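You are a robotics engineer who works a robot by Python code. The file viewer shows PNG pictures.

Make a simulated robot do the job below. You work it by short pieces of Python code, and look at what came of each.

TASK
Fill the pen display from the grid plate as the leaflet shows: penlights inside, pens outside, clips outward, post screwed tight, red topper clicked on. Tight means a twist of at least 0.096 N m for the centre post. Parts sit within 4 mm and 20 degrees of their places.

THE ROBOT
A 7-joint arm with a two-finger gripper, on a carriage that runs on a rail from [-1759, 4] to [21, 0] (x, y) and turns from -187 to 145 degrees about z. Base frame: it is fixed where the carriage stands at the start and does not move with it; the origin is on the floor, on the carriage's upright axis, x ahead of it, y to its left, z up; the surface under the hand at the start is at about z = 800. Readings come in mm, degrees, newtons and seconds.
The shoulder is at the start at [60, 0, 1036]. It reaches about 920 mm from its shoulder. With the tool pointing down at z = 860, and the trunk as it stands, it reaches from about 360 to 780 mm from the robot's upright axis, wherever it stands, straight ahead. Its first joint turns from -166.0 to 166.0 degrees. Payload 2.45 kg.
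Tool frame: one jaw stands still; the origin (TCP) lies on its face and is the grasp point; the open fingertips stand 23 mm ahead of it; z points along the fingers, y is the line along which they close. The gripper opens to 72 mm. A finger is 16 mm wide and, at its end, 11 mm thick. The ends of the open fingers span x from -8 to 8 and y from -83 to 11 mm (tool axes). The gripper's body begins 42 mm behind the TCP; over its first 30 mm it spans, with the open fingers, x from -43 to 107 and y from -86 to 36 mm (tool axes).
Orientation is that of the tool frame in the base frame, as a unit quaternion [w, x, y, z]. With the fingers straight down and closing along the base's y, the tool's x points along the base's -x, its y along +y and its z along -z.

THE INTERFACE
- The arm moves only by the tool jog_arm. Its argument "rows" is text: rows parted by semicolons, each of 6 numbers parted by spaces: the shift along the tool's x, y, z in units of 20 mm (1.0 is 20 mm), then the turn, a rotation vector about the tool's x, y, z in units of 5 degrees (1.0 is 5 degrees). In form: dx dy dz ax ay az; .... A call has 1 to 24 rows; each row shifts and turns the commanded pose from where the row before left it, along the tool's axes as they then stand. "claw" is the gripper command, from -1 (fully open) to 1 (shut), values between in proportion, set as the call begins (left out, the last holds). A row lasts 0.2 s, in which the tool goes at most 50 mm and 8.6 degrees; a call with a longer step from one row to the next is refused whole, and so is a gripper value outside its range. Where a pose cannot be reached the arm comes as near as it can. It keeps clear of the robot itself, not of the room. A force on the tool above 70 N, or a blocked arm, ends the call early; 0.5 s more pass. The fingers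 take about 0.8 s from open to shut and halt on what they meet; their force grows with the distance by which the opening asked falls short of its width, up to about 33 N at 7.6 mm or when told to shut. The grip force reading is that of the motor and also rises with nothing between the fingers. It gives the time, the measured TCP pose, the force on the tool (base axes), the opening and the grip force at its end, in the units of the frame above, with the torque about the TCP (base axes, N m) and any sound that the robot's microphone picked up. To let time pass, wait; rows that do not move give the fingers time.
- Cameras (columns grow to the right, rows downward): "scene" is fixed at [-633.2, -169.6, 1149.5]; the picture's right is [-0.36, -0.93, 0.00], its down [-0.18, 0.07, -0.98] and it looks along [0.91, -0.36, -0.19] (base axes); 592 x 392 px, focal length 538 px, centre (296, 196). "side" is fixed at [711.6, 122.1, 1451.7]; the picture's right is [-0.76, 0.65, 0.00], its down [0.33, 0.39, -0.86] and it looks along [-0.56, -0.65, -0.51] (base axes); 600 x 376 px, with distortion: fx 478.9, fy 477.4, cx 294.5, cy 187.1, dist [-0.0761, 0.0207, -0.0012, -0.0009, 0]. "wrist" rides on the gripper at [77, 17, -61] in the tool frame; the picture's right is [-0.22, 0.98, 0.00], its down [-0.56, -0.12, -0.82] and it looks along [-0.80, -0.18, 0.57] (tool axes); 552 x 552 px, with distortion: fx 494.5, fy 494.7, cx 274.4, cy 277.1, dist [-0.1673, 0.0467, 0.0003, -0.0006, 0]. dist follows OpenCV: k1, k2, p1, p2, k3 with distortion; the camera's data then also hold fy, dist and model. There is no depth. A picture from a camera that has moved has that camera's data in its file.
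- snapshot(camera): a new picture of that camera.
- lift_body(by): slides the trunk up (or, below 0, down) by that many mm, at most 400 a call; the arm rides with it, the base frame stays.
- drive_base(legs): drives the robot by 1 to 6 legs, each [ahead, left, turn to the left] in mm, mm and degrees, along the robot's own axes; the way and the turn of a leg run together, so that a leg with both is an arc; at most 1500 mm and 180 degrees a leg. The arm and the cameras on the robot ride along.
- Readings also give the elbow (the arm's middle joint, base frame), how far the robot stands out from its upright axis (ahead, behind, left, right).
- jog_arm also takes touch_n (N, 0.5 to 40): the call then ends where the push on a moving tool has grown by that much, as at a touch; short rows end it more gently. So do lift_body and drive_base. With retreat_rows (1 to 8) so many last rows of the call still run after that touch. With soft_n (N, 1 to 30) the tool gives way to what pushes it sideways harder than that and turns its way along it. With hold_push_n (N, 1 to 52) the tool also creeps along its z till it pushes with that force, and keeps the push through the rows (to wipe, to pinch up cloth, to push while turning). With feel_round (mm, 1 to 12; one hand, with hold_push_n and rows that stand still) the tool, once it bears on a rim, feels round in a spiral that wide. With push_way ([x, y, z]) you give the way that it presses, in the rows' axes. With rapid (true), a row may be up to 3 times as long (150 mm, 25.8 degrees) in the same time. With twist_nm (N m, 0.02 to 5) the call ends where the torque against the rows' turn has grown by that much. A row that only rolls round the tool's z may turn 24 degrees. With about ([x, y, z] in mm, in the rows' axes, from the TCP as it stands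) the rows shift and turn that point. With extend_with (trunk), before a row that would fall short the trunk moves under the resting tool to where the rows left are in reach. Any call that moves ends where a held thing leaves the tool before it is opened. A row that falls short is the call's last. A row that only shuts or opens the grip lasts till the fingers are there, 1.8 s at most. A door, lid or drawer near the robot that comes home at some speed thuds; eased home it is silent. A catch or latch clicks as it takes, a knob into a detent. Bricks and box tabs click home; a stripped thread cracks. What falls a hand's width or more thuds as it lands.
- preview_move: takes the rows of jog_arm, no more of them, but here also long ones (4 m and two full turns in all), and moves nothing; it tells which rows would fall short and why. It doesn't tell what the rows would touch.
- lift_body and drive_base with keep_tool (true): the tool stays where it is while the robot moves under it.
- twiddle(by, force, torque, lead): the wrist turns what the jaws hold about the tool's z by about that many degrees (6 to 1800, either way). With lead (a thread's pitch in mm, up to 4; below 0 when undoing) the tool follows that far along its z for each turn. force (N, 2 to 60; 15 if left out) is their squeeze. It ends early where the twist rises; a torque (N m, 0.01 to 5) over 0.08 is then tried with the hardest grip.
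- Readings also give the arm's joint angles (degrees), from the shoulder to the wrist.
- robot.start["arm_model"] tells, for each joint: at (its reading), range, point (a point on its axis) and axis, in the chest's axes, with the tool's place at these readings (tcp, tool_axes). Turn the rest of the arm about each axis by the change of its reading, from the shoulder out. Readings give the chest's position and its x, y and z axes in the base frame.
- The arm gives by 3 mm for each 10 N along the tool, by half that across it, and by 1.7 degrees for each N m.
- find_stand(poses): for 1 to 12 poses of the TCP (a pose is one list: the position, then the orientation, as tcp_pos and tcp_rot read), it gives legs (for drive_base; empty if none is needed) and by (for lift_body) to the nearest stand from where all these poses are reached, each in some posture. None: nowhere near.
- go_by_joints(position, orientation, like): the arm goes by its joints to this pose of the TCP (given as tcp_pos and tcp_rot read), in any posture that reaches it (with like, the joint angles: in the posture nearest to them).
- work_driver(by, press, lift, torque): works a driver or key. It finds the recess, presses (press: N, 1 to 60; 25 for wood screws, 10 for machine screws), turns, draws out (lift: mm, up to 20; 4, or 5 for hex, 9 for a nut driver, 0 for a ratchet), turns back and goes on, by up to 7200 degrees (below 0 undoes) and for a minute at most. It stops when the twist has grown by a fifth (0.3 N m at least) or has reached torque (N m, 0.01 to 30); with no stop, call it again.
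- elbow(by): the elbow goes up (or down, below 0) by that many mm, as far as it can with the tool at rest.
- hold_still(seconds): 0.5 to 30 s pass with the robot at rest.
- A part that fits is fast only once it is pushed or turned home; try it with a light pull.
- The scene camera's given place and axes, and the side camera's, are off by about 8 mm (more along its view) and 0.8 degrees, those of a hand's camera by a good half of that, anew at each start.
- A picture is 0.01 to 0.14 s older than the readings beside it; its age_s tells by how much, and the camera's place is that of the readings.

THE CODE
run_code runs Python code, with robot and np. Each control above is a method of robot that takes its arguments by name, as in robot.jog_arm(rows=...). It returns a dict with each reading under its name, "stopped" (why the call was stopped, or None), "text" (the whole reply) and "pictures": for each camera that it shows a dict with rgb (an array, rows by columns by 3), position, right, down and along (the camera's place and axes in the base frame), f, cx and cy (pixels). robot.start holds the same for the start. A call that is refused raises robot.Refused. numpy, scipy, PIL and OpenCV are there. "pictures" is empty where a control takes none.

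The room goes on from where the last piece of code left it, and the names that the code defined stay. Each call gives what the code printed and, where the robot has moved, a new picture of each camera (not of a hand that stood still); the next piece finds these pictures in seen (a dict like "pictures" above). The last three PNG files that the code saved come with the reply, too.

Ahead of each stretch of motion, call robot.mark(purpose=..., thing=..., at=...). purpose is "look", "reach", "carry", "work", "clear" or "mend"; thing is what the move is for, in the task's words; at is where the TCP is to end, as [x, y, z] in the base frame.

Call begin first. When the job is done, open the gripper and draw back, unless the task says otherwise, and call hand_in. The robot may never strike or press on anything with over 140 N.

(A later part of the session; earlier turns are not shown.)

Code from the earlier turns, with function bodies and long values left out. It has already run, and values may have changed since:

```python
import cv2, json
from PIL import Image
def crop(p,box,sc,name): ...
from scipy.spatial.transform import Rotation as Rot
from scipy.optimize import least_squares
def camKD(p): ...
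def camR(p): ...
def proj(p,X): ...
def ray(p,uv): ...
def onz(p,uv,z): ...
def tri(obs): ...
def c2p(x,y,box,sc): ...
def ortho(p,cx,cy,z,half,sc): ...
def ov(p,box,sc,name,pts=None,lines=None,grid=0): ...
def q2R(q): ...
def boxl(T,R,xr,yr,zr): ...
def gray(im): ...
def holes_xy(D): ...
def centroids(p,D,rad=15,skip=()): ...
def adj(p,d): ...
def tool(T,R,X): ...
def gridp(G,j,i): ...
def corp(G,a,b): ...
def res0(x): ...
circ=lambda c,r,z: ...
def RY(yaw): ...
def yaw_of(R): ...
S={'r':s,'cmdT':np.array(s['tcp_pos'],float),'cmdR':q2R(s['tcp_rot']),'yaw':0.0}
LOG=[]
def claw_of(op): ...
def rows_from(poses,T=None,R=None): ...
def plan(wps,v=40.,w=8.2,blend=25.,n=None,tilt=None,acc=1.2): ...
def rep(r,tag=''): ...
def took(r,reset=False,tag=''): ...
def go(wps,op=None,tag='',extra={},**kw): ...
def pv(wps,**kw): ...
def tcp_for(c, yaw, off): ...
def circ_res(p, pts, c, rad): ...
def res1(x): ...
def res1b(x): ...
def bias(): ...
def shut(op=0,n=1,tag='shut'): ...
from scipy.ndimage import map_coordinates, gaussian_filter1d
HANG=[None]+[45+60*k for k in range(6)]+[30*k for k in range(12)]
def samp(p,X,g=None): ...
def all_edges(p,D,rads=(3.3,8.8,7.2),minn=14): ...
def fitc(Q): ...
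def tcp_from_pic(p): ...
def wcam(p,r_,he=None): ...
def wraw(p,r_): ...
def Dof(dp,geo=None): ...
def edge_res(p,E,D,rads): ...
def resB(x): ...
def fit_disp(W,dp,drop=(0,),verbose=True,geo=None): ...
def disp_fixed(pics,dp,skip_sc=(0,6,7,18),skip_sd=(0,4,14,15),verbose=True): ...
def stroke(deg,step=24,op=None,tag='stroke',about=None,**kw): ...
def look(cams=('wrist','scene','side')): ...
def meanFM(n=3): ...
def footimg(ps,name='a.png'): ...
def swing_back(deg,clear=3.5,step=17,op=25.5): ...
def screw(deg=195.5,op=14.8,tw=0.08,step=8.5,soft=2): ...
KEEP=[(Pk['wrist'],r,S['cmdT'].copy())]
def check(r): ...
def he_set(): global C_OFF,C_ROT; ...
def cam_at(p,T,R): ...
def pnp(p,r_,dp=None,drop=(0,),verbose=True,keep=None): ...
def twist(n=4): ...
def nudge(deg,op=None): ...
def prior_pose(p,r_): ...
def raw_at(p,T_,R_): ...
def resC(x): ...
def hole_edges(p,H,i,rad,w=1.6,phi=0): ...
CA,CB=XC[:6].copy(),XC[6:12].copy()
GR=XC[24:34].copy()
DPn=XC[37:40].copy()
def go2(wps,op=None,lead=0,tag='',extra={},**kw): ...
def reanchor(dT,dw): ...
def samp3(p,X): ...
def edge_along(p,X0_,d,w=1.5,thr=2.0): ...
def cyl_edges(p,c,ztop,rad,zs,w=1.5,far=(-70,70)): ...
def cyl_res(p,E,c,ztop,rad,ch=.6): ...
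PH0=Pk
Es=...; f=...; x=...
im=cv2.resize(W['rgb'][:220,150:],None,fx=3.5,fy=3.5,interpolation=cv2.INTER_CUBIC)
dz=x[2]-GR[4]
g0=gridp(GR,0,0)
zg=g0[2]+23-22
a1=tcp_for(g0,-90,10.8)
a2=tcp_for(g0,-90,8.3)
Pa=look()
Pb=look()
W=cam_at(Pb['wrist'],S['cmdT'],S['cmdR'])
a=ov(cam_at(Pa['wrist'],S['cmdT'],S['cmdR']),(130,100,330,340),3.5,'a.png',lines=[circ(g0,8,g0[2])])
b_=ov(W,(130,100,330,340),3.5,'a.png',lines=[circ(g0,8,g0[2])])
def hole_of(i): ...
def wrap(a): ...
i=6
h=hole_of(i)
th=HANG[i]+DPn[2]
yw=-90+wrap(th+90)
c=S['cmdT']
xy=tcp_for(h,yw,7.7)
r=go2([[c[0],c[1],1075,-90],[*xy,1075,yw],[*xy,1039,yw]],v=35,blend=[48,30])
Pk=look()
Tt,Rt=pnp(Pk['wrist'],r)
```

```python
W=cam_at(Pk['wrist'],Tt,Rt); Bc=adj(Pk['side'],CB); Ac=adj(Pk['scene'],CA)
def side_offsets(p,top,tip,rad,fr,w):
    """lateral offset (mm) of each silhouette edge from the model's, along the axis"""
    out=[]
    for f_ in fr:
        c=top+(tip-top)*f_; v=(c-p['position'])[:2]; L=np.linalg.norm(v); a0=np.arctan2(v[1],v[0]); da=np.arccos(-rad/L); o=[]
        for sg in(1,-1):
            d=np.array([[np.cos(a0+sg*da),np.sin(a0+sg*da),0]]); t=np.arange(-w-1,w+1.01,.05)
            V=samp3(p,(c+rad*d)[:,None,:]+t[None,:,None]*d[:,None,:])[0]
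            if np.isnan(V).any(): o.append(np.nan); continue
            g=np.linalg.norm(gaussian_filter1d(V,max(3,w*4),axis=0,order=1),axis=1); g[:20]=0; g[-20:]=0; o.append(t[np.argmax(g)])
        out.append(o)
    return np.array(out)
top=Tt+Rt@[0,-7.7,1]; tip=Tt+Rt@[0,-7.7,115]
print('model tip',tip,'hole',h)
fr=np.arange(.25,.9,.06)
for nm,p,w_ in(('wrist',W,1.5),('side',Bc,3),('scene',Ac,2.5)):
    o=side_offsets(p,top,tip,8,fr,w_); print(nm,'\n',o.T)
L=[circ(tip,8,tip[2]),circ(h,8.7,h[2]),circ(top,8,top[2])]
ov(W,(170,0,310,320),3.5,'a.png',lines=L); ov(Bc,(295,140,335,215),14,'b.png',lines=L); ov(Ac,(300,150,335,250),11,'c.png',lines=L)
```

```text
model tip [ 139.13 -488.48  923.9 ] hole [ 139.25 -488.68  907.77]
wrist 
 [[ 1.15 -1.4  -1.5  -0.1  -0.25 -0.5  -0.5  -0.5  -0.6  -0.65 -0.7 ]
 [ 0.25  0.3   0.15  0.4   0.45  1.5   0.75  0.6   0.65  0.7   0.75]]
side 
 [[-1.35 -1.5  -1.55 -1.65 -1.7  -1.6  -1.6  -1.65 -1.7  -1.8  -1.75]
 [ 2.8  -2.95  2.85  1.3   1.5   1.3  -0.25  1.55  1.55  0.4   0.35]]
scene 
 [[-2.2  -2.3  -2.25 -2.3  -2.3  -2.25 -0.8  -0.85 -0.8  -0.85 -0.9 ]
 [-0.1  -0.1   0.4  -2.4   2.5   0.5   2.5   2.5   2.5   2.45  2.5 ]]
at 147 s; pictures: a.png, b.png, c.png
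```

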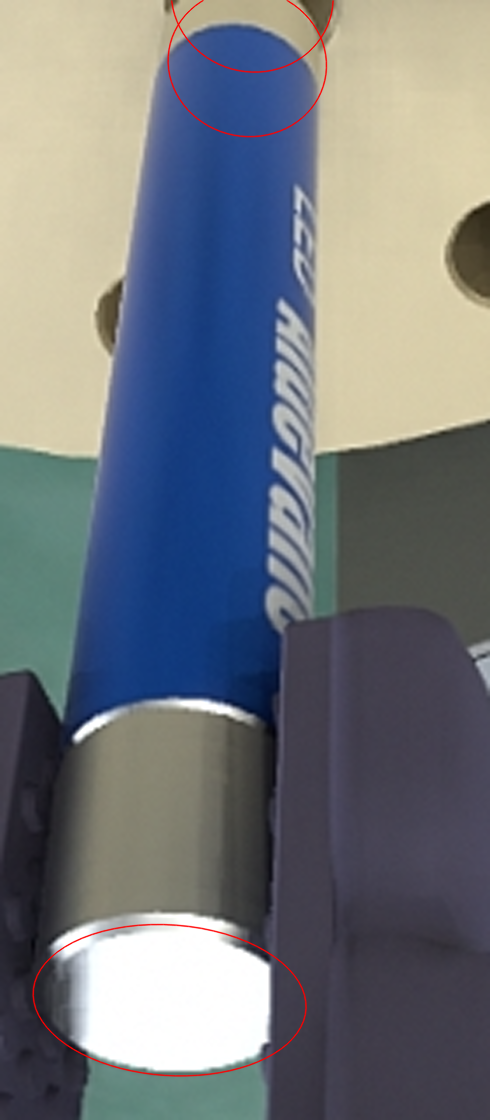

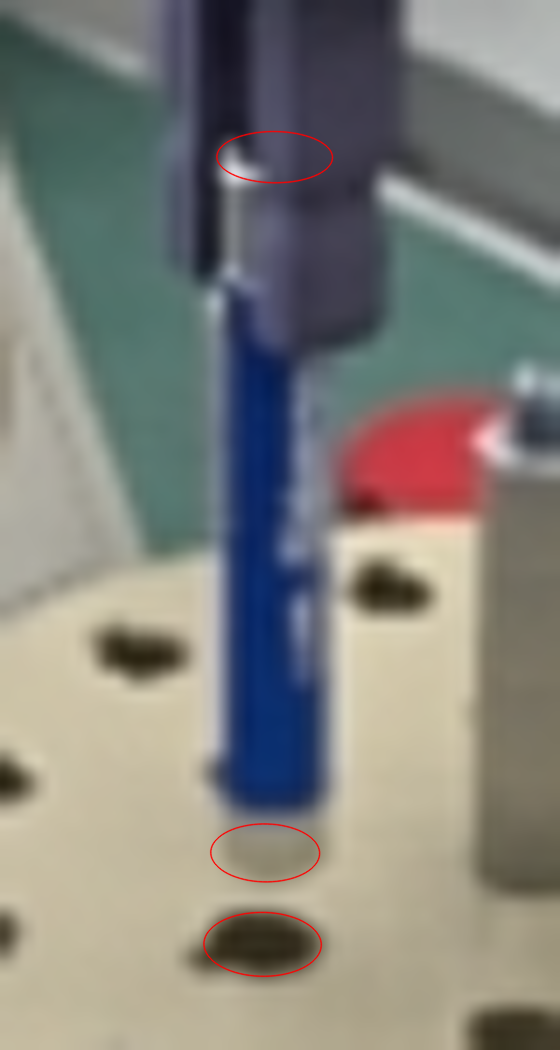

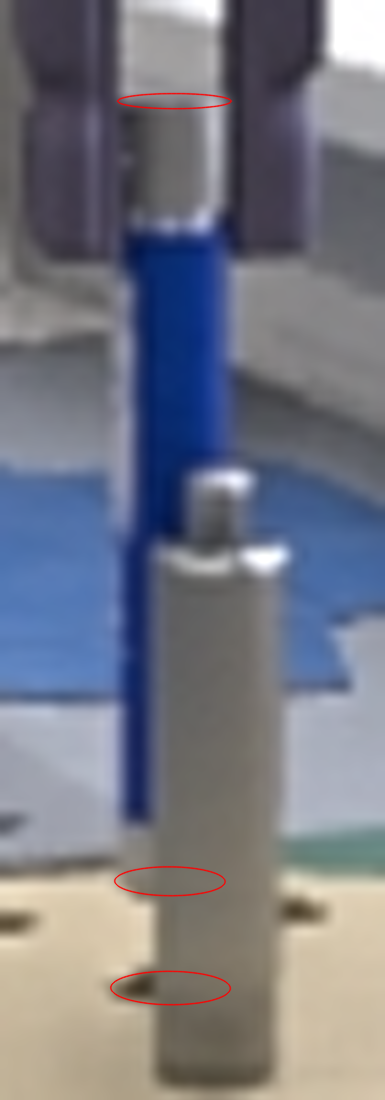

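```python
PHV=[(Pk,r,S['cmdT'].copy(),S['cmdR'].copy())]
for p in (Pa['wrist'],Pb['wrist']): print(np.degrees(tcp_from_pic(p)[1][:2,2]))
def run(poses,op=None,tag='',**kw):
    assert len(poses)<=24,len(poses)
    a=dict(rows=rows_from(poses),**kw)
    if op is not None: a['claw']=claw_of(op)
    r=robot.jog_arm(**a); S['cmdT'],S['cmdR']=np.array(poses[-1][0],float),poses[-1][1]
    S['r']=r; LOG.append(r); rep(r,tag); return r
Rn=Rot.from_rotvec(np.radians([-.1,-.6,0])).as_matrix()@S['cmdR']; c=S['cmdT']+[.25,0,0]
zs=[1033,1027,1024.5,1022,1019.5,1010,995,980,965,950,945,943,941,939,937,935,933,931]
r=run([(np.array([c[0],c[1],z]),Rn) for z in zs],touch_n=4,tag='insert')
```

```text
[ 0.29 -0.3 ]
[ 0.23 -0.3 ]
insert t 151.7 tcp [ 141.7 -482.8  953.4] yaw -14.59 zax [ 0.67 -0.2 ] F [0.2, -0.6, 1.3] M [-0.04, 0.01, -0.01] op 14.9 15.7 j [74.5, 32.5, -8.3, 107.6, -4.3, 46.7, -85.1] stop stopped in row 11: the force on the tool changed by as much as was asked; the commanded pose now lies on the row's line, as far along as the tool got
    {"joints allow a turn about the tool's z of": [360.0, -130.0], 'stopped in row 11': "the force on the tool changed by as much as was asked; the commanded pose now lies on the row's line, as far along as the tool got"}
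at 152 s; pictures: scene, wrist, side
```

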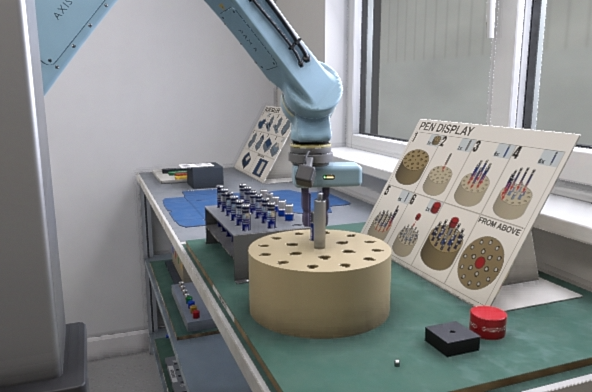

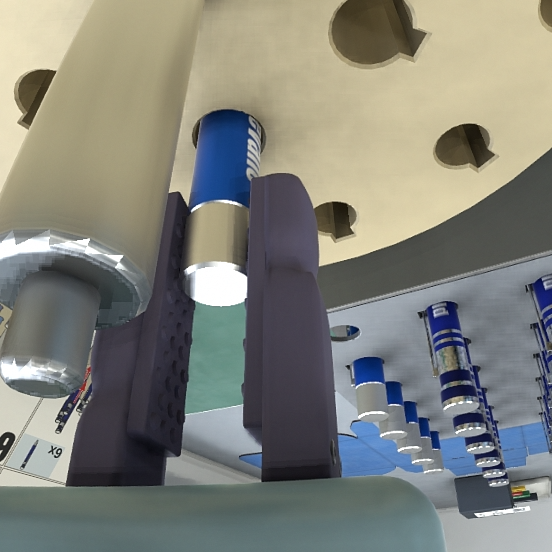

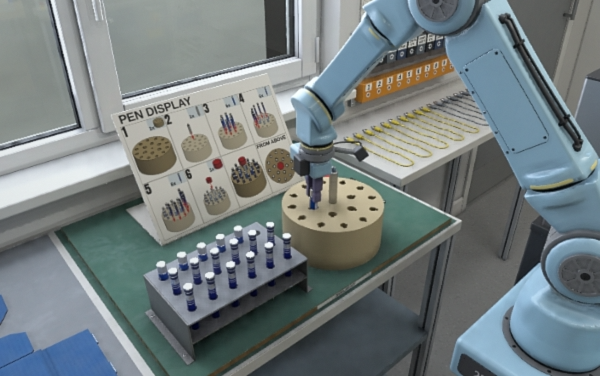

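```python
Pi=dict(seen); ri=r
ov(Pi['side'],(295,150,345,220),14,'a.png')
p=KEEP[-1][0]
im=cv2.resize(np.ascontiguousarray(p['rgb'][260:420,370:530][::-1,::-1]),None,fx=7,fy=7,interpolation=cv2.INTER_CUBIC); Image.fromarray(im).save('b.png')
p=PH0['wrist']
im=cv2.resize(np.ascontiguousarray(p['rgb'][255:465,345:515][::-1,::-1]),None,fx=6,fy=6,interpolation=cv2.INTER_CUBIC); Image.fromarray(im).save('c.png')
Tt,Rt=pnp(Pi['wrist'],r)
```

```text
pnp [ 142.21 -481.42  953.69] yaw -14.72 [ 0.63 -0.26] corr [ 0.51  1.38  0.29  0.01 -0.   -0.  ] [8] rms 0.14
at 152 s; pictures: a.png, b.png, c.png
```

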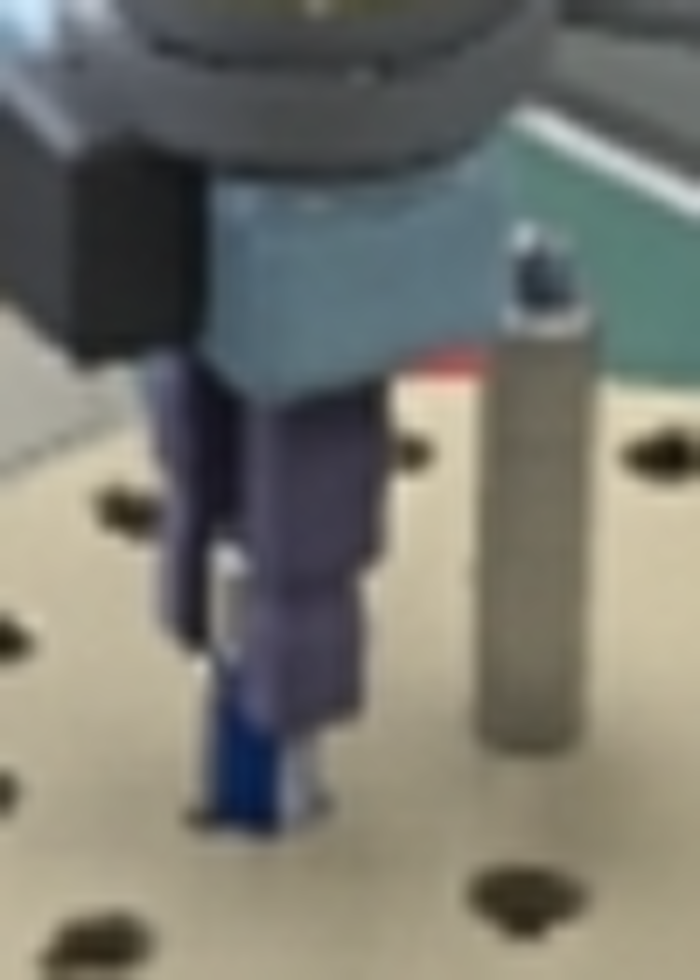

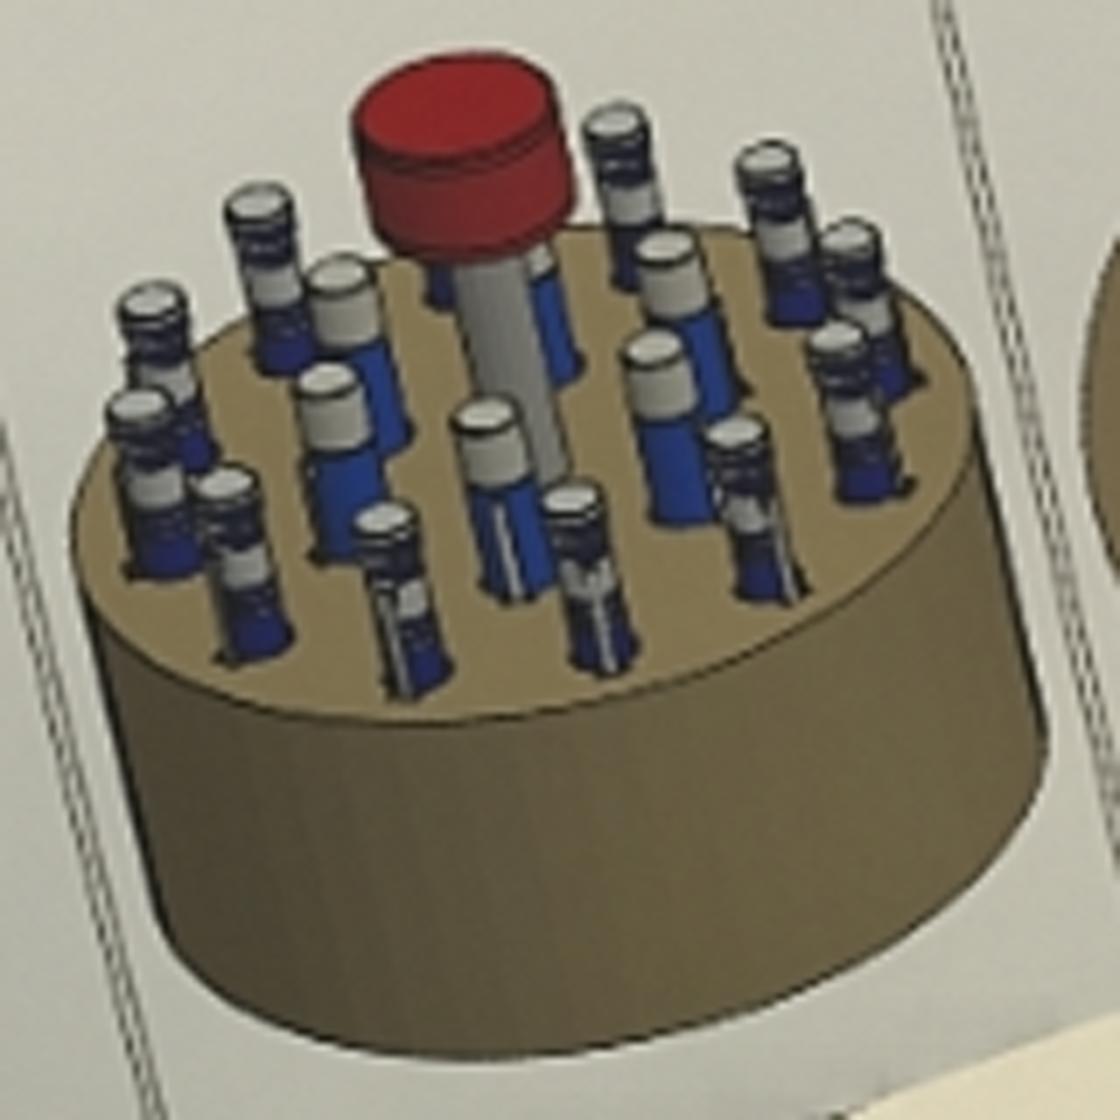

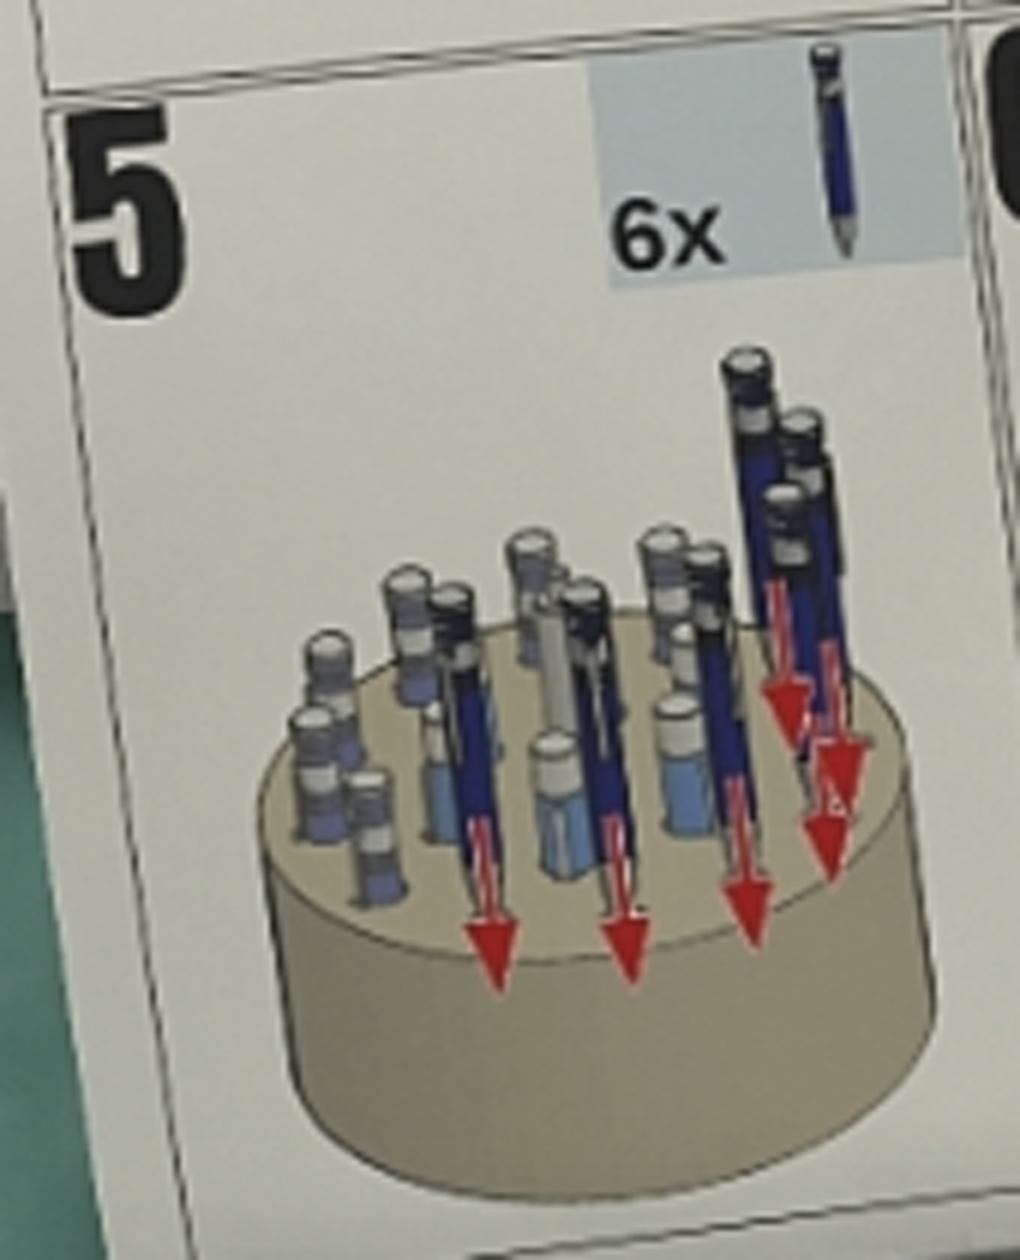

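```python
S['cmdT'][2]=953.5
INPLATE={(j,i) for j in range(3) for i in range(6)}-{(0,0)}; FILLED={6}
RAD={0:8.0,1:6.5,2:6.5}; LEN={0:114.0,1:130.5,2:130.5}
def obstacles(skip=()):
    O=[(*gridp(GR,*k),RAD[k[0]]+.5,k) for k in INPLATE if k not in skip]
    O+=[(*hole_of(i)[:2],953.,8.5 if i<7 else 7,i) for i in FILLED if i not in skip]
    O+=[(*DPn[:2],982.,9,'post'),(*DPn[:2],993.,4,'nub'),(*DPn[:2],908.,108,'base')]
    return O
def clearance(poses,op,held=None,skip=(),skip_held=()):
    """smallest gap to the standing things; held=(radius,y,ztip)"""
    P_=[(S['cmdT'],S['cmdR'])]+list(poses); worst={}
    boxes={'fix':((-8.5,8.5),(0,14),(-42,23)),'mov':((-8.5,8.5),(-op-14,-op),(-42,23)),'body':((-43,22),(-86,26),(-80,-42)),'cam':((62,107),(-3,36),(-90,-45))}
    O=obstacles(skip)
    for (a,Ra),(b_,Rb) in zip(P_[:-1],P_[1:]):
        w=Rot.from_matrix(Rb@Ra.T).as_rotvec()
        for t in (.25,.5,.75,1):
            T_=np.array(a)+(np.array(b_)-a)*t; R_=Rot.from_rotvec(w*t).as_matrix()@Ra
            for x,y,zt,rad,nm in O:
                q=R_.T@(np.array([x,y,zt])-T_)
                for bn,(xr,yr,zr) in boxes.items():
                    dh=np.hypot(max(xr[0]-q[0],0,q[0]-xr[1]),max(yr[0]-q[1],0,q[1]-yr[1]))-rad; dv=q[2]-zr[1]
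                    d=np.hypot(dh,dv) if dh>0 and dv>0 else max(dh,dv)
                    if d<worst.get((bn,nm),1e9): worst[(bn,nm)]=d
                if held and nm not in skip_held:
                    dh=np.hypot(q[0],q[1]-held[1])-rad-held[0]-(3 if nm!='base' else 0); dv=q[2]-held[2]
                    d=np.hypot(dh,dv) if dh>0 and dv>0 else max(dh,dv)
                    if d<worst.get(('held',nm),1e9): worst[('held',nm)]=d
    ws=sorted(worst.items(),key=lambda kv:kv[1])[:3]; print('    gaps',[(k,round(float(v),1)) for k,v in ws]); return ws[0][1]
for key,yw in(((0,5),-90),((1,5),-90),((0,5),0)):
    g=gridp(GR,*key); xy=tcp_for(g,yw,8)
    T_,R_=S['cmdT'],S['cmdR']
    print(key,robot.preview_move(rows=rows_from([([T_[0],T_[1],1020],R_),([*xy,1000],RY(yw)),([*xy,930],RY(yw)),([*xy,1060],RY(yw)),([*xy,1090],RY(yw)),([*xy,1110],RY(yw))]))['text'])
```

```text
(0, 5) every row is in reach
(1, 5) every row is in reach
(0, 5) every row is in reach
at 152 s; pictures: scene, wrist, side
```

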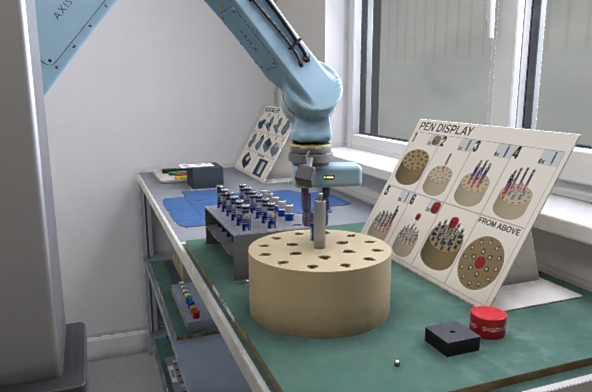

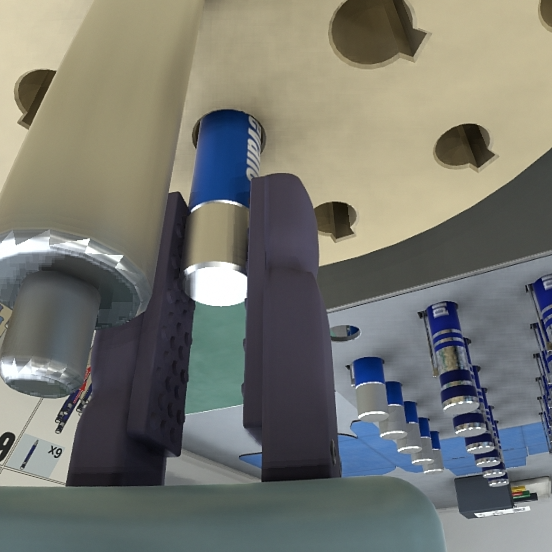

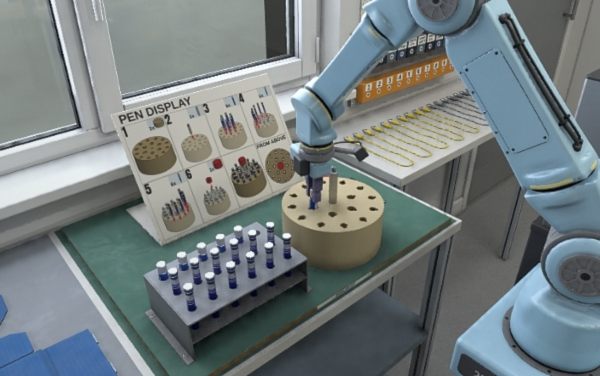

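```python
def send(poses,out,op=None,tag='',**kw):
    r=run(poses,op=op,tag=tag+'[%d]'%len(poses),**kw); S['yaw']=out[-1,3]
    print('    reading-cmd',np.array(r['tcp_pos'])-S['cmdT']); return r
def release(thing,op,back=2.2):
    T_,R_=S['cmdT'].copy(),S['cmdR'].copy(); e=T_+R_@[0,back,0]+[0,0,1]
    robot.mark(purpose='clear',thing=thing,at=[float(v) for v in e])
    return run([(T_,R_),(e,R_)],op=op,tag='release')
def reach(key,yp,g,last=None):
    j=key[0]; gp=gridp(GR,*key); thing='penlight' if j==0 else 'pen'; op=2*RAD[j]+8
    xy=tcp_for(gp,yp,RAD[j]+2.6); c=S['cmdT']; y0=S['yaw']; zh=gp[2]+23+10
    big=abs(yp-y0)>95
    for zs in (1000,1015,1030,1045,1060):
        poses,out=plan([[c[0],c[1],zs,y0],[*xy,max(zs-10,zh+35),yp],[*xy,zh,yp]],v=38,w=12.5 if big else 8.2,blend=[zs-c[2]-22,35])
        if clearance(poses,op,skip=(key,last))>=9: break
    else: raise RuntimeError('no clear path')
    robot.mark(purpose='reach',thing=thing,at=[*map(float,xy),float(gp[2]+23-g)])
    r=send(poses,out,op=op,tag='reach',**({'rapid':True} if big else {}))
    assert not r['stopped']
    return r
def tool_now(p):   # tracked position, orientation from the picture
    return S['cmdT'].copy(),tcp_from_pic(p)[1]
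def find_part(key,p,zs=None,save=None):
    T_,R_=tool_now(p); W=cam_at(p,T_,R_); gp=gridp(GR,*key); rad=RAD[key[0]]+.05
    zs=gp[2]-np.arange(2,15,1.2) if zs is None else zs
    x=gp[:2].copy()
    for w_ in (1.6,.8):
        E=cyl_edges(W,x,gp[2],rad,zs,w=w_)
        f=least_squares(lambda x:cyl_res(W,E,x,gp[2],rad),x,loss='soft_l1',f_scale=.08); x=f.x
    print('    part',key,'off',x-gp[:2],'med %.2f'%np.median(abs(f.fun)),{k:len(v) for k,v in E.items()},'tilt',np.degrees(R_[:2,2]),'yaw %.2f'%yaw_of(R_))
    if save: ov(W,(130,40,330,240),4,save,lines=[circ(x,rad,gp[2])])
    return x,np.median(abs(f.fun))
r=release('penlight',24)
r=reach((0,1),-90,22,last=6)
Pk=look(); x,md=find_part((0,1),Pk['wrist'],save='a.png')
ov(Pk['side'],(275,150,395,275),7,'b.png')
```

```text
release t 153.1 tcp [ 142.8 -479.9  956.1] yaw -14.59 zax [ 0.65 -0.31] F [-0.2, 0.0, 0.4] M [-0.01, -0.01, 0.03] op 24.0 0.1 j [74.3, 32.2, -8.4, 107.9, -4.3, 46.6, -84.9] stop None
    {"joints allow a turn about the tool's z of": [360.0, -130.0]}
    gaps [(('fix', (0, 2)), 12.1), (('cam', 'nub'), 17.6), (('body', 'nub'), 20.0)]
reach[12] t 155.8 tcp [ 326.9 -509.5  960.7] yaw -90.08 zax [ 0.08 -0.24] F [0.5, 1.2, -0.8] M [0.04, -0.04, 0.0] op 24.0 0.0 j [45.6, 44.2, -27.4, 87.4, 6.5, 63.0, -7.2] stop None
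    {"joints allow a turn about the tool's z of": [260.0, -210.0]}
    reading-cmd [ 0.6  -0.48  1.42]
    part (0, 1) off [-1.21  0.23] med 0.05 {'far': 15, 'l': 11, 'r': 10} tilt [ 0.28 -0.32] yaw -90.30
at 156 s; pictures: scene, wrist, side, a.png, b.png
```

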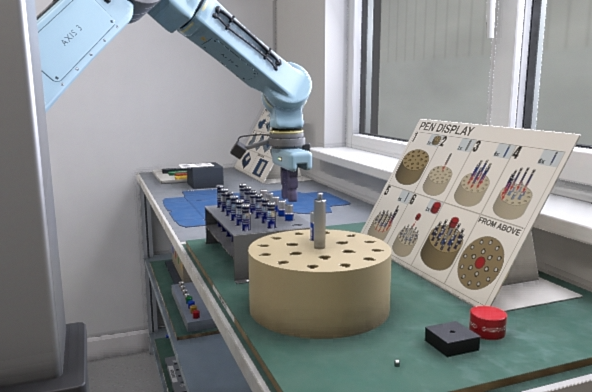

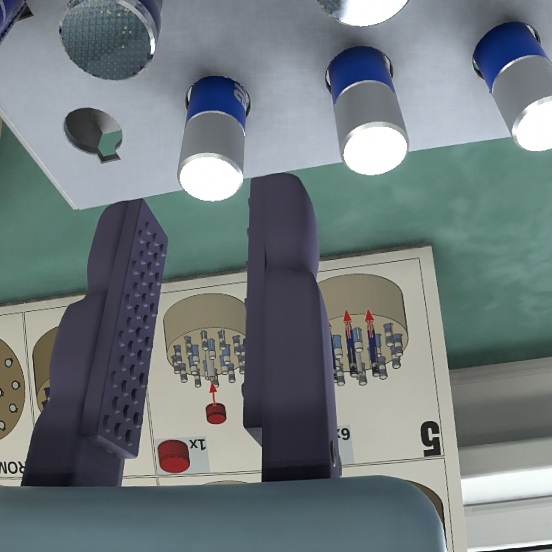

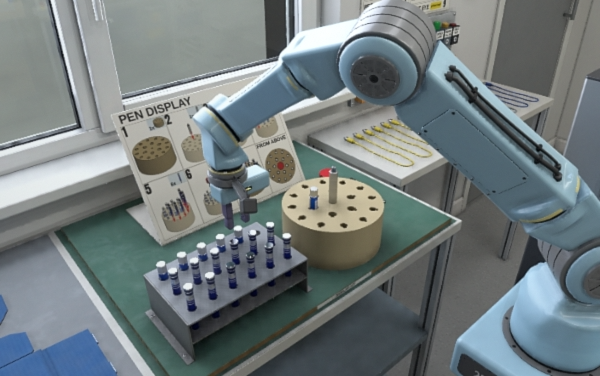

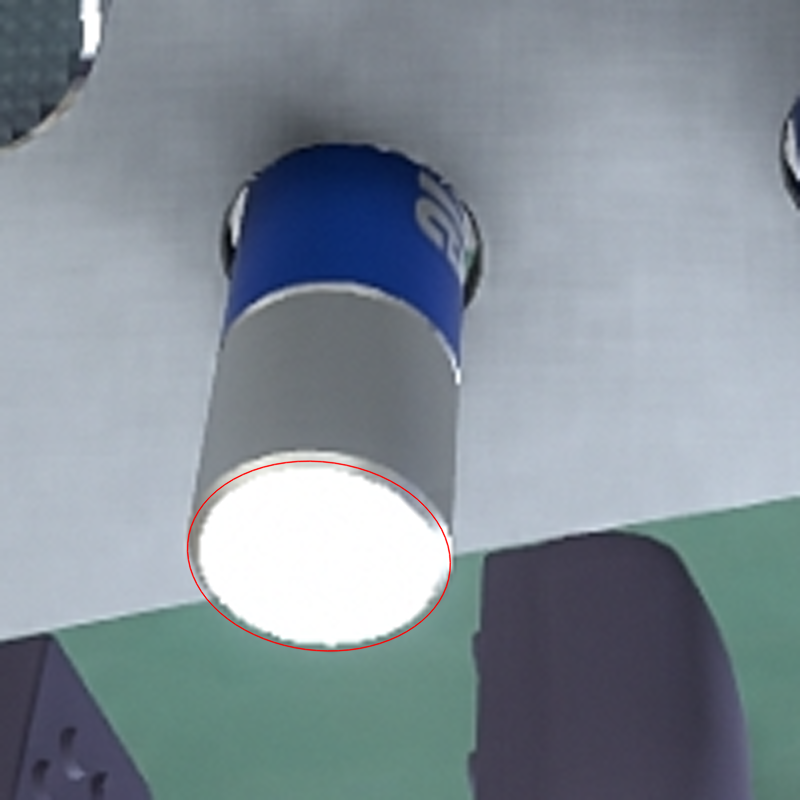

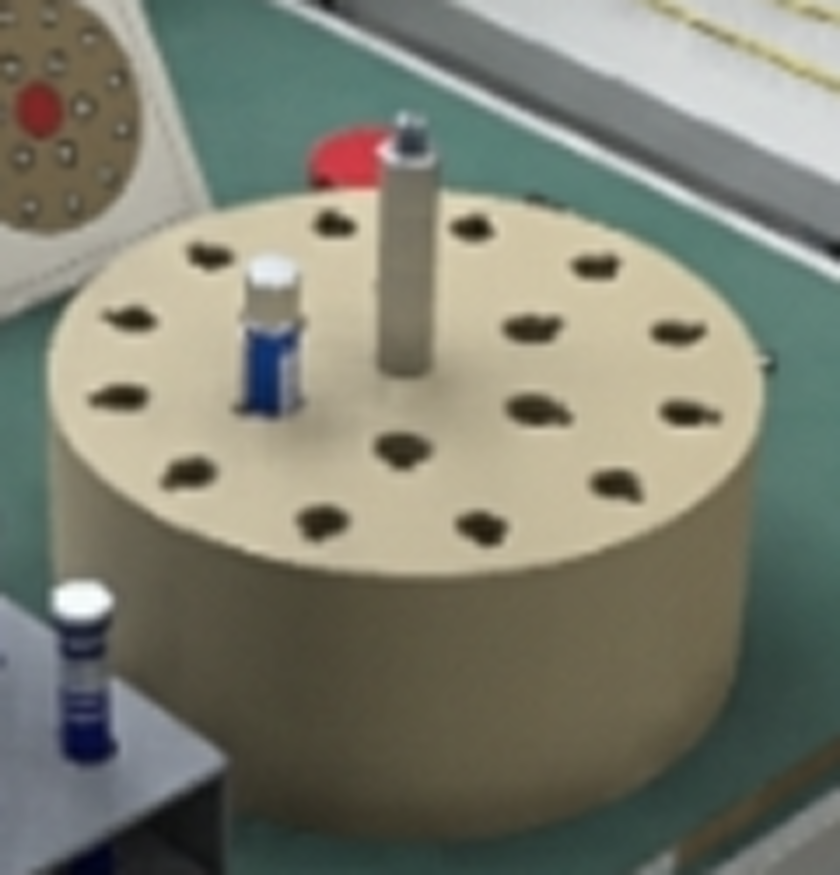

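```python
def werr(p): return np.degrees(Rot.from_matrix(tcp_from_pic(p)[1]@S['cmdR'].T).as_rotvec())
HOLD={}
def pick(key,yp,g,x,p):
    j=key[0]; gp=gridp(GR,*key); e=werr(p); zg=gp[2]+23-g
    a1=tcp_for(x,yp,RAD[j]+2.4); a2=tcp_for(x,yp,RAD[j]-.1); ywc=yp-e[2]; c=S['cmdT']
    poses,out=plan([[*a1,c[2]-8,ywc],[*a1,zg+3,ywc],[*a2,zg,ywc]],v=14,blend=[4,3],tilt=[-e[0],-e[1],0])
    r=send(poses,out,tag='down'); assert not r['stopped']
    pa=robot.snapshot(camera='wrist')['pictures']['wrist']
    r=shut(2*RAD[j]-5.5)
    pb=robot.snapshot(camera='wrist')['pictures']['wrist']; Rp=tcp_from_pic(pb)[1]
    print('    tilt at grip',np.degrees(tcp_from_pic(pa)[1][:2,2]),np.degrees(Rp[:2,2]),'yaw %.2f'%yaw_of(Rp),'F',r['mean force'])
    assert abs(r['opening']-(2*RAD[j]-.8))<1.3, r['opening']
    HOLD.clear(); HOLD.update(key=key,yp=yp,g=g,Rp=Rp,pa=pa,pb=pb,zt=23-g+LEN[j],y=-(RAD[j]-.3),tilt=[-e[0],-e[1],0]); INPLATE.discard(key)
def carry(i,dyaw=0):
    key=HOLD['key']; j=key[0]; h=hole_of(i); c=S['cmdT']; y0=S['yaw']
    yw=HOLD['yp']+wrap(HANG[i]+DPn[2]+90)+dyaw; xy=tcp_for(h,yw,-HOLD['y']); zt=HOLD['zt']; big=abs(yw-y0)>110
    zh=h[2]+zt+12; zout=GR[7]+zt+6
    for ztip in (968,980,995,1008,1020):
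        zs=ztip+zt
        poses,out=plan([[c[0],c[1],zs,y0],[*xy,zs,yw],[*xy,zh,yw]],v=38,w=11.5 if big else 8.2,blend=[zs-zout,min(45,zs-zh-8)],tilt=HOLD['tilt'])
        if clearance(poses,2*RAD[j],held=(RAD[j],HOLD['y'],zt))>=9: break
    else: raise RuntimeError('no clear path')
    robot.mark(purpose='carry',thing='penlight' if j==0 else 'pen',at=[*map(float,xy),952.5+23-HOLD['g']])
    r=send(poses,out,tag='carry',**({'rapid':True} if big else {})); assert not r['stopped']
    HOLD.update(i=i,yw=yw); return r
def inspect(r,show=True):
    Pk=look(); j=HOLD['key'][0]; h=hole_of(HOLD['i']); PHV.append((Pk,r,S['cmdT'].copy(),S['cmdR'].copy(),dict(HOLD)))
    rr_=dict(tcp_pos=(np.array(r['tcp_pos'])+S['cmdT'])/2)
    Tt,Rt=pnp(Pk['wrist'],rr_,drop=(0,HOLD['i'],*FILLED)); print('    pnp-cmd',Tt-S['cmdT'],werr(Pk['wrist']))
    W=cam_at(Pk['wrist'],Tt,Rt); Bc=adj(Pk['side'],CB); Ac=adj(Pk['scene'],CA)
    top=Tt+Rt@[0,HOLD['y'],23-HOLD['g']]; tip=Tt+Rt@[0,HOLD['y'],HOLD['zt']]
    print('    model tip - hole',tip-h)
    fr=np.arange(.3,.9,.06)
    for nm,p,w_ in(('wrist',W,1.5),('side',Bc,3),('scene',Ac,2.5)):
        o=side_offsets(p,top,tip,RAD[j],fr,w_); print('   ',nm,o[:,0],'\n         ',o[:,1])
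    if show:
        L=[circ(tip,RAD[j],tip[2]),circ(h,RAD[j]+.7,h[2]),circ(top,RAD[j],top[2])]
        a=ov(W,(170,0,310,320),3,'a.png',lines=L); ims=[a]
        for p,hh in((Bc,80),(Ac,120)):
            u=proj(p,h)[0].round().astype(int); sc=960//hh; ims.append(ov(p,(u[0]-hh//5,u[1]+hh//8-hh,u[0]+hh//5,u[1]+hh//8),sc,'a.png',lines=L))
        Image.fromarray(np.hstack(ims)).save('a.png')
    return Pk,Tt,Rt
pick((0,1),-90,22,x,Pk['wrist'])
r=carry(1)
Pk,Tt,Rt=inspect(r)
```

```text
down[4] t 157.1 tcp [ 322.6 -509.6  929.7] yaw -89.60 zax [-0.16 -0.16] F [0.1, -0.1, 1.0] M [0.0, 0.0, 0.02] op 24.0 0.1 j [46.3, 46.6, -26.4, 89.0, 8.8, 58.7, -7.6] stop None
    {"joints allow a turn about the tool's z of": [260.0, -210.0]}
    reading-cmd [ 0.22 -0.81  2.42]
shut t 158.1 tcp [ 322.4 -509.9  929.7] yaw -89.51 zax [-0.08  0.24] F [0.6, 0.2, -0.4] M [-0.01, -0.02, 0.0] op 14.9 19.4 j [46.7, 46.7, -26.1, 88.7, 8.7, 59.3, -7.9] stop None
    {'mean force': [0.18, 0.28, -0.04], "joints allow a turn about the tool's z of": [260.0, -210.0]}
    tilt at grip [-0.25 -0.13] [-0.04  0.29] yaw -89.57 F [0.18, 0.28, -0.04]
    gaps [(('fix', (0, 2)), 10.8), (('held', 'base'), 11.7), (('held', (0, 2)), 21.5)]
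carry[17] t 161.9 tcp [ 121.7 -440.4 1035.9] yaw 45.43 zax [-0.19  0.17] F [0.4, 0.3, -0.4] M [0.0, -0.03, -0.01] op 14.9 19.6 j [79.7, 20.4, -2.8, 111.1, -14.3, 57.0, -143.5] stop None
    {"joints allow a turn about the tool's z of": [360.0, -70.0]}
    reading-cmd [-0.14 -0.38  1.13]
pnp [ 121.8  -440.35 1035.04] yaw 45.26 [-0.42  0.26] corr [ 0.03 -0.14 -0.3  -0.    0.    0.  ] [7, 9] rms 0.10
    pnp-cmd [-0.05 -0.34  0.27] [-0.05  0.14 -0.15]
    model tip - hole [-0.91  0.18 12.21]
    wrist [ 1.5   0.25  0.35  0.2  -1.5   0.15  0.15  0.1   0.2   0.2   0.25] 
          [ 0.2   0.2  -0.05 -0.1   0.1   1.15 -0.25 -0.2  -0.25 -0.3  -0.35]
    side [-0.6  -0.    0.95  0.9   0.95  0.85  0.7   0.6   0.5   0.45 -1.55] 
          [-0.15 -0.05  0.15  0.2   0.4   0.55  0.3  -0.6  -0.5  -0.35 -0.25]
    scene [ 2.2  -0.85 -0.75  2.15 -0.5  -0.45 -0.6  -0.55 -0.55 -0.45 -0.55] 
          [-0.1  -0.1  -0.15 -0.15 -0.1  -0.15 -0.15 -0.2  -0.2  -0.25 -0.2 ]
at 162 s; pictures: scene, wrist, side, a.png
```

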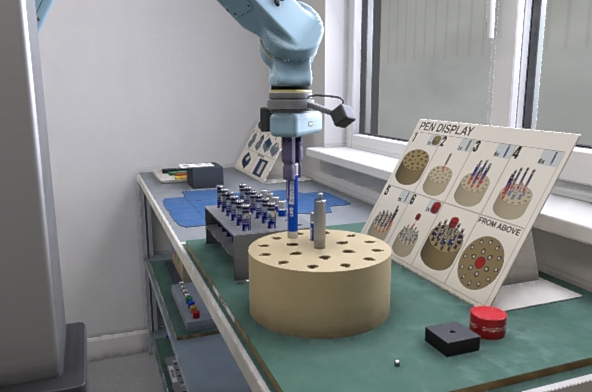

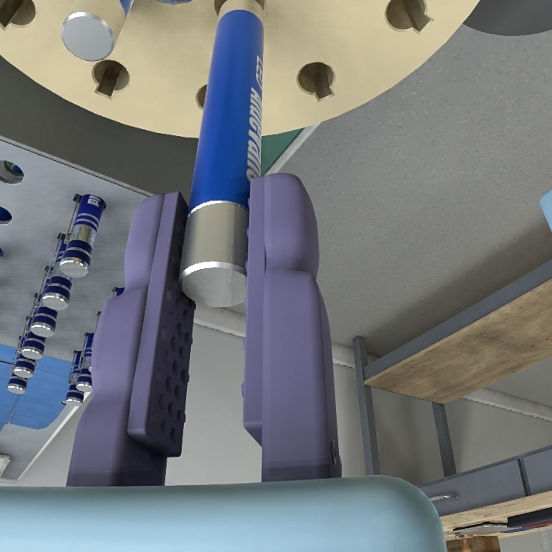

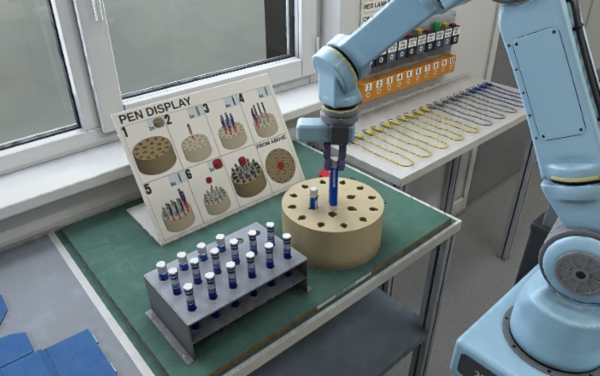

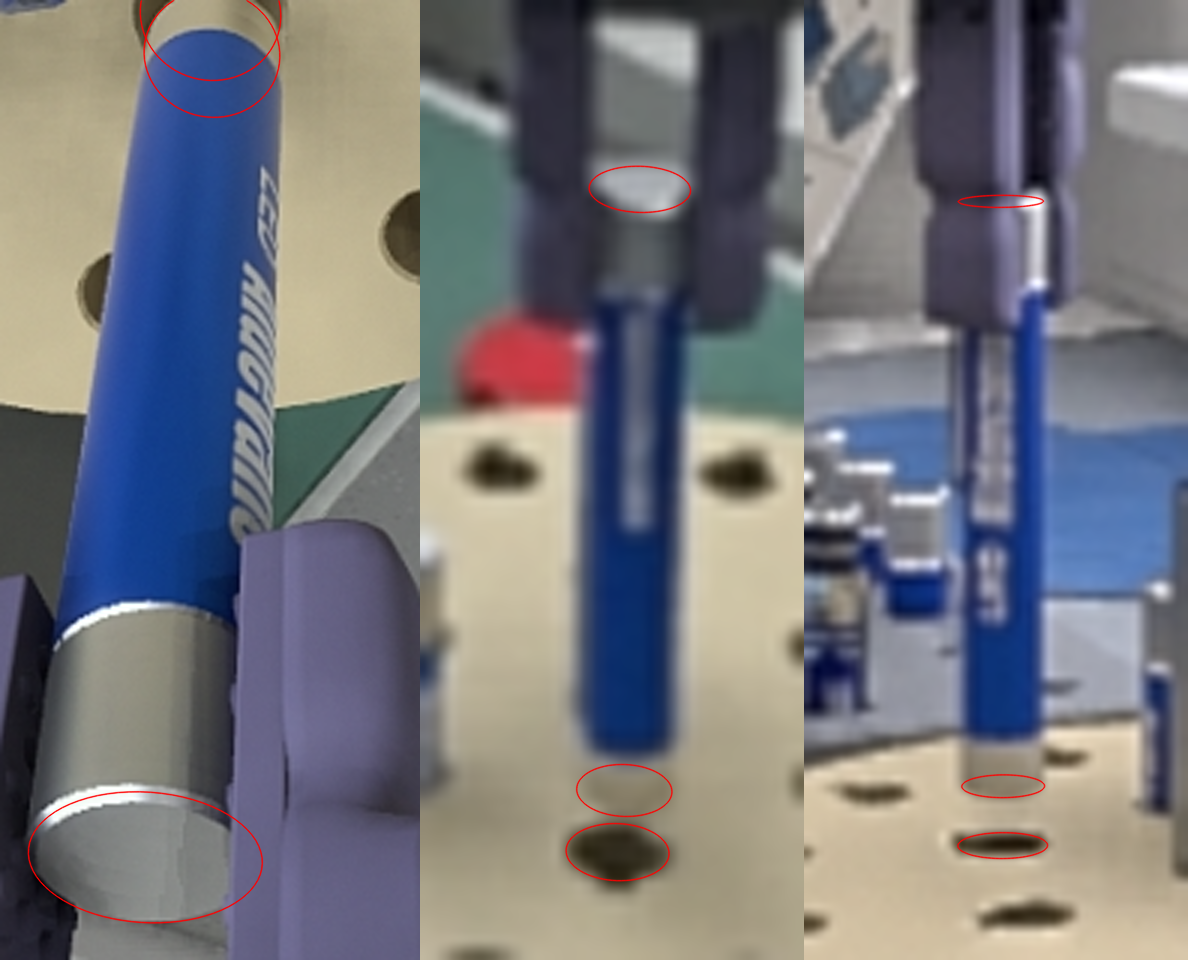

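```python
def inhand(Pk,Tt,Rt,fr=np.arange(.66,.87,.04)):
    j=HOLD['key'][0]; top=Tt+Rt@[0,HOLD['y'],23-HOLD['g']]; tip=Tt+Rt@[0,HOLD['y'],HOLD['zt']]
    M=[[1/1.2,0],[0,1/.25]]; y=[0,0]; used=[]; fm=fr.mean()
    for nm,p,w_,sg,tol in(('wrist',cam_at(Pk['wrist'],Tt,Rt),1.5,.12,.5),('side',adj(Pk['side'],CB),3,.5,1.3),('scene',adj(Pk['scene'],CA),2.5,.35,1.2)):
        o=side_offsets(p,top,tip,RAD[j],fr,w_); ok=abs(o.sum(1)-(-.4 if nm!='wrist' else 0))<tol
        if ok.sum()<3: continue
        m=(o[ok,0]-o[ok,1])/2
        if m.std()>sg*1.2: continue
        v=(tip-p['position'])[:2]; v/=np.linalg.norm(v); n=Rt.T@[-v[1],v[0],0]
        M.append(n[:2]*fm/sg); y.append(np.median(m)/sg); used.append((nm,round(float(np.median(m)),2)))
    d=np.linalg.lstsq(np.array(M),np.array(y),rcond=None)[0]; print('    in hand',d,used)
    return top,tip+Rt@[d[0],d[1],0]
def insert(Pk,Tt,Rt,top,tip,touch=4):
    h=hole_of(HOLD['i']); ax=(tip-top)/np.linalg.norm(tip-top)
    w=np.cross(ax,[0,0,-1.]); ey=wrap(HOLD['yw']-yaw_of(Rt)-(HOLD['yp']-yaw_of(HOLD['Rp'])))
    dR=Rot.from_rotvec(w+[0,0,np.radians(ey)]).as_matrix(); tip2=Tt+dR@(tip-Tt); sh=h[:2]-tip2[:2]
    print('    tip-hole',tip-h,'turn',np.degrees(w[:2]),'%.2f'%ey,'shift',sh); assert np.linalg.norm(sh)<3 and np.degrees(np.linalg.norm(w))<2
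    Rn=dR@S['cmdR']; c=S['cmdT'][:2]+sh; z0=h[2]+HOLD['zt']; zs_=952.5+23-HOLD['g']
    zs=[z0+6,z0+2,z0-1,z0-4]+list(np.linspace(z0-4,zs_+3,7)[1:])+[zs_+1,zs_-1,zs_-3]
    r=run([(np.array([c[0],c[1],z]),Rn) for z in zs],touch_n=touch,tag='insert'); S['yaw']+=ey
    z=r['tcp_pos'][2]; ok=bool(r['stopped']) and abs(z-zs_)<3
    if r['stopped']: S['cmdT'][2]=(z+zs_)/2 if ok else z
    print('    seat error %.1f'%(z-zs_),'OK' if ok else 'NOT SEATED')
    if ok: FILLED.add(HOLD['i'])
    return r,ok
top,tip=inhand(Pk,Tt,Rt)
r,ok=insert(Pk,Tt,Rt,top,tip)
if ok:
    r=release('penlight',24); r=reach((0,2),0,16,last=1)
    Pk=look(); x,md=find_part((0,2),Pk['wrist'],save='a.png')
    ov(Pk['wrist'],(100,0,380,280),4,'b.png')
```

```text
in hand [-0.14  0.17] [('wrist', 0.26), ('side', 0.5), ('scene', -0.16)]
    tip-hole [-0.92  0.39 12.21] turn [-0.37 -0.43] 0.58 shift [0.01 0.3 ]
insert t 166.5 tcp [ 120.7 -439.1  953.7] yaw 45.80 zax [0.21 0.09] F [0.4, 0.0, -0.9] M [-0.05, -0.04, 0.0] op 14.9 18.6 j [80.5, 27.9, -2.0, 116.5, -8.9, 41.4, -140.3] stop stopped in row 13: the force on the tool changed by as much as was asked; the commanded pose now lies on the row's line, as far along as the tool got
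    {"joints allow a turn about the tool's z of": [360.0, -70.0], 'stopped in row 13': "the force on the tool changed by as much as was asked; the commanded pose now lies on the row's line, as far along as the tool got"}
    seat error 0.2 OK
release t 167.4 tcp [ 119.9 -438.9  956. ] yaw 45.80 zax [0.21 0.09] F [-0.1, -0.1, -1.4] M [0.02, 0.0, 0.03] op 23.9 0.0 j [80.8, 27.7, -2.0, 116.6, -8.9, 41.4, -140.5] stop None
    {"joints allow a turn about the tool's z of": [360.0, -70.0]}
    gaps [(('mov', 6), 9.3), (('fix', (1, 2)), 16.3), (('cam', 'nub'), 17.4)]
reach[10] t 169.8 tcp [ 354.5 -496.9  960.3] yaw -0.00 zax [ 0.   -0.23] F [-0.6, 0.0, 0.3] M [0.0, -0.01, 0.01] op 23.9 0.1 j [52.4, 42.4, -11.2, 86.2, -6.9, 61.0, -83.2] stop None
    {"joints allow a turn about the tool's z of": [350.0, -120.0]}
    reading-cmd [-1.17  1.52  1.02]
    part (0, 2) off [-0.13 -0.04] med 0.05 {'far': 15, 'l': 11, 'r': 11} tilt [ 0.13 -0.13] yaw 0.09
at 170 s; pictures: scene, wrist, side, a.png, b.png
```

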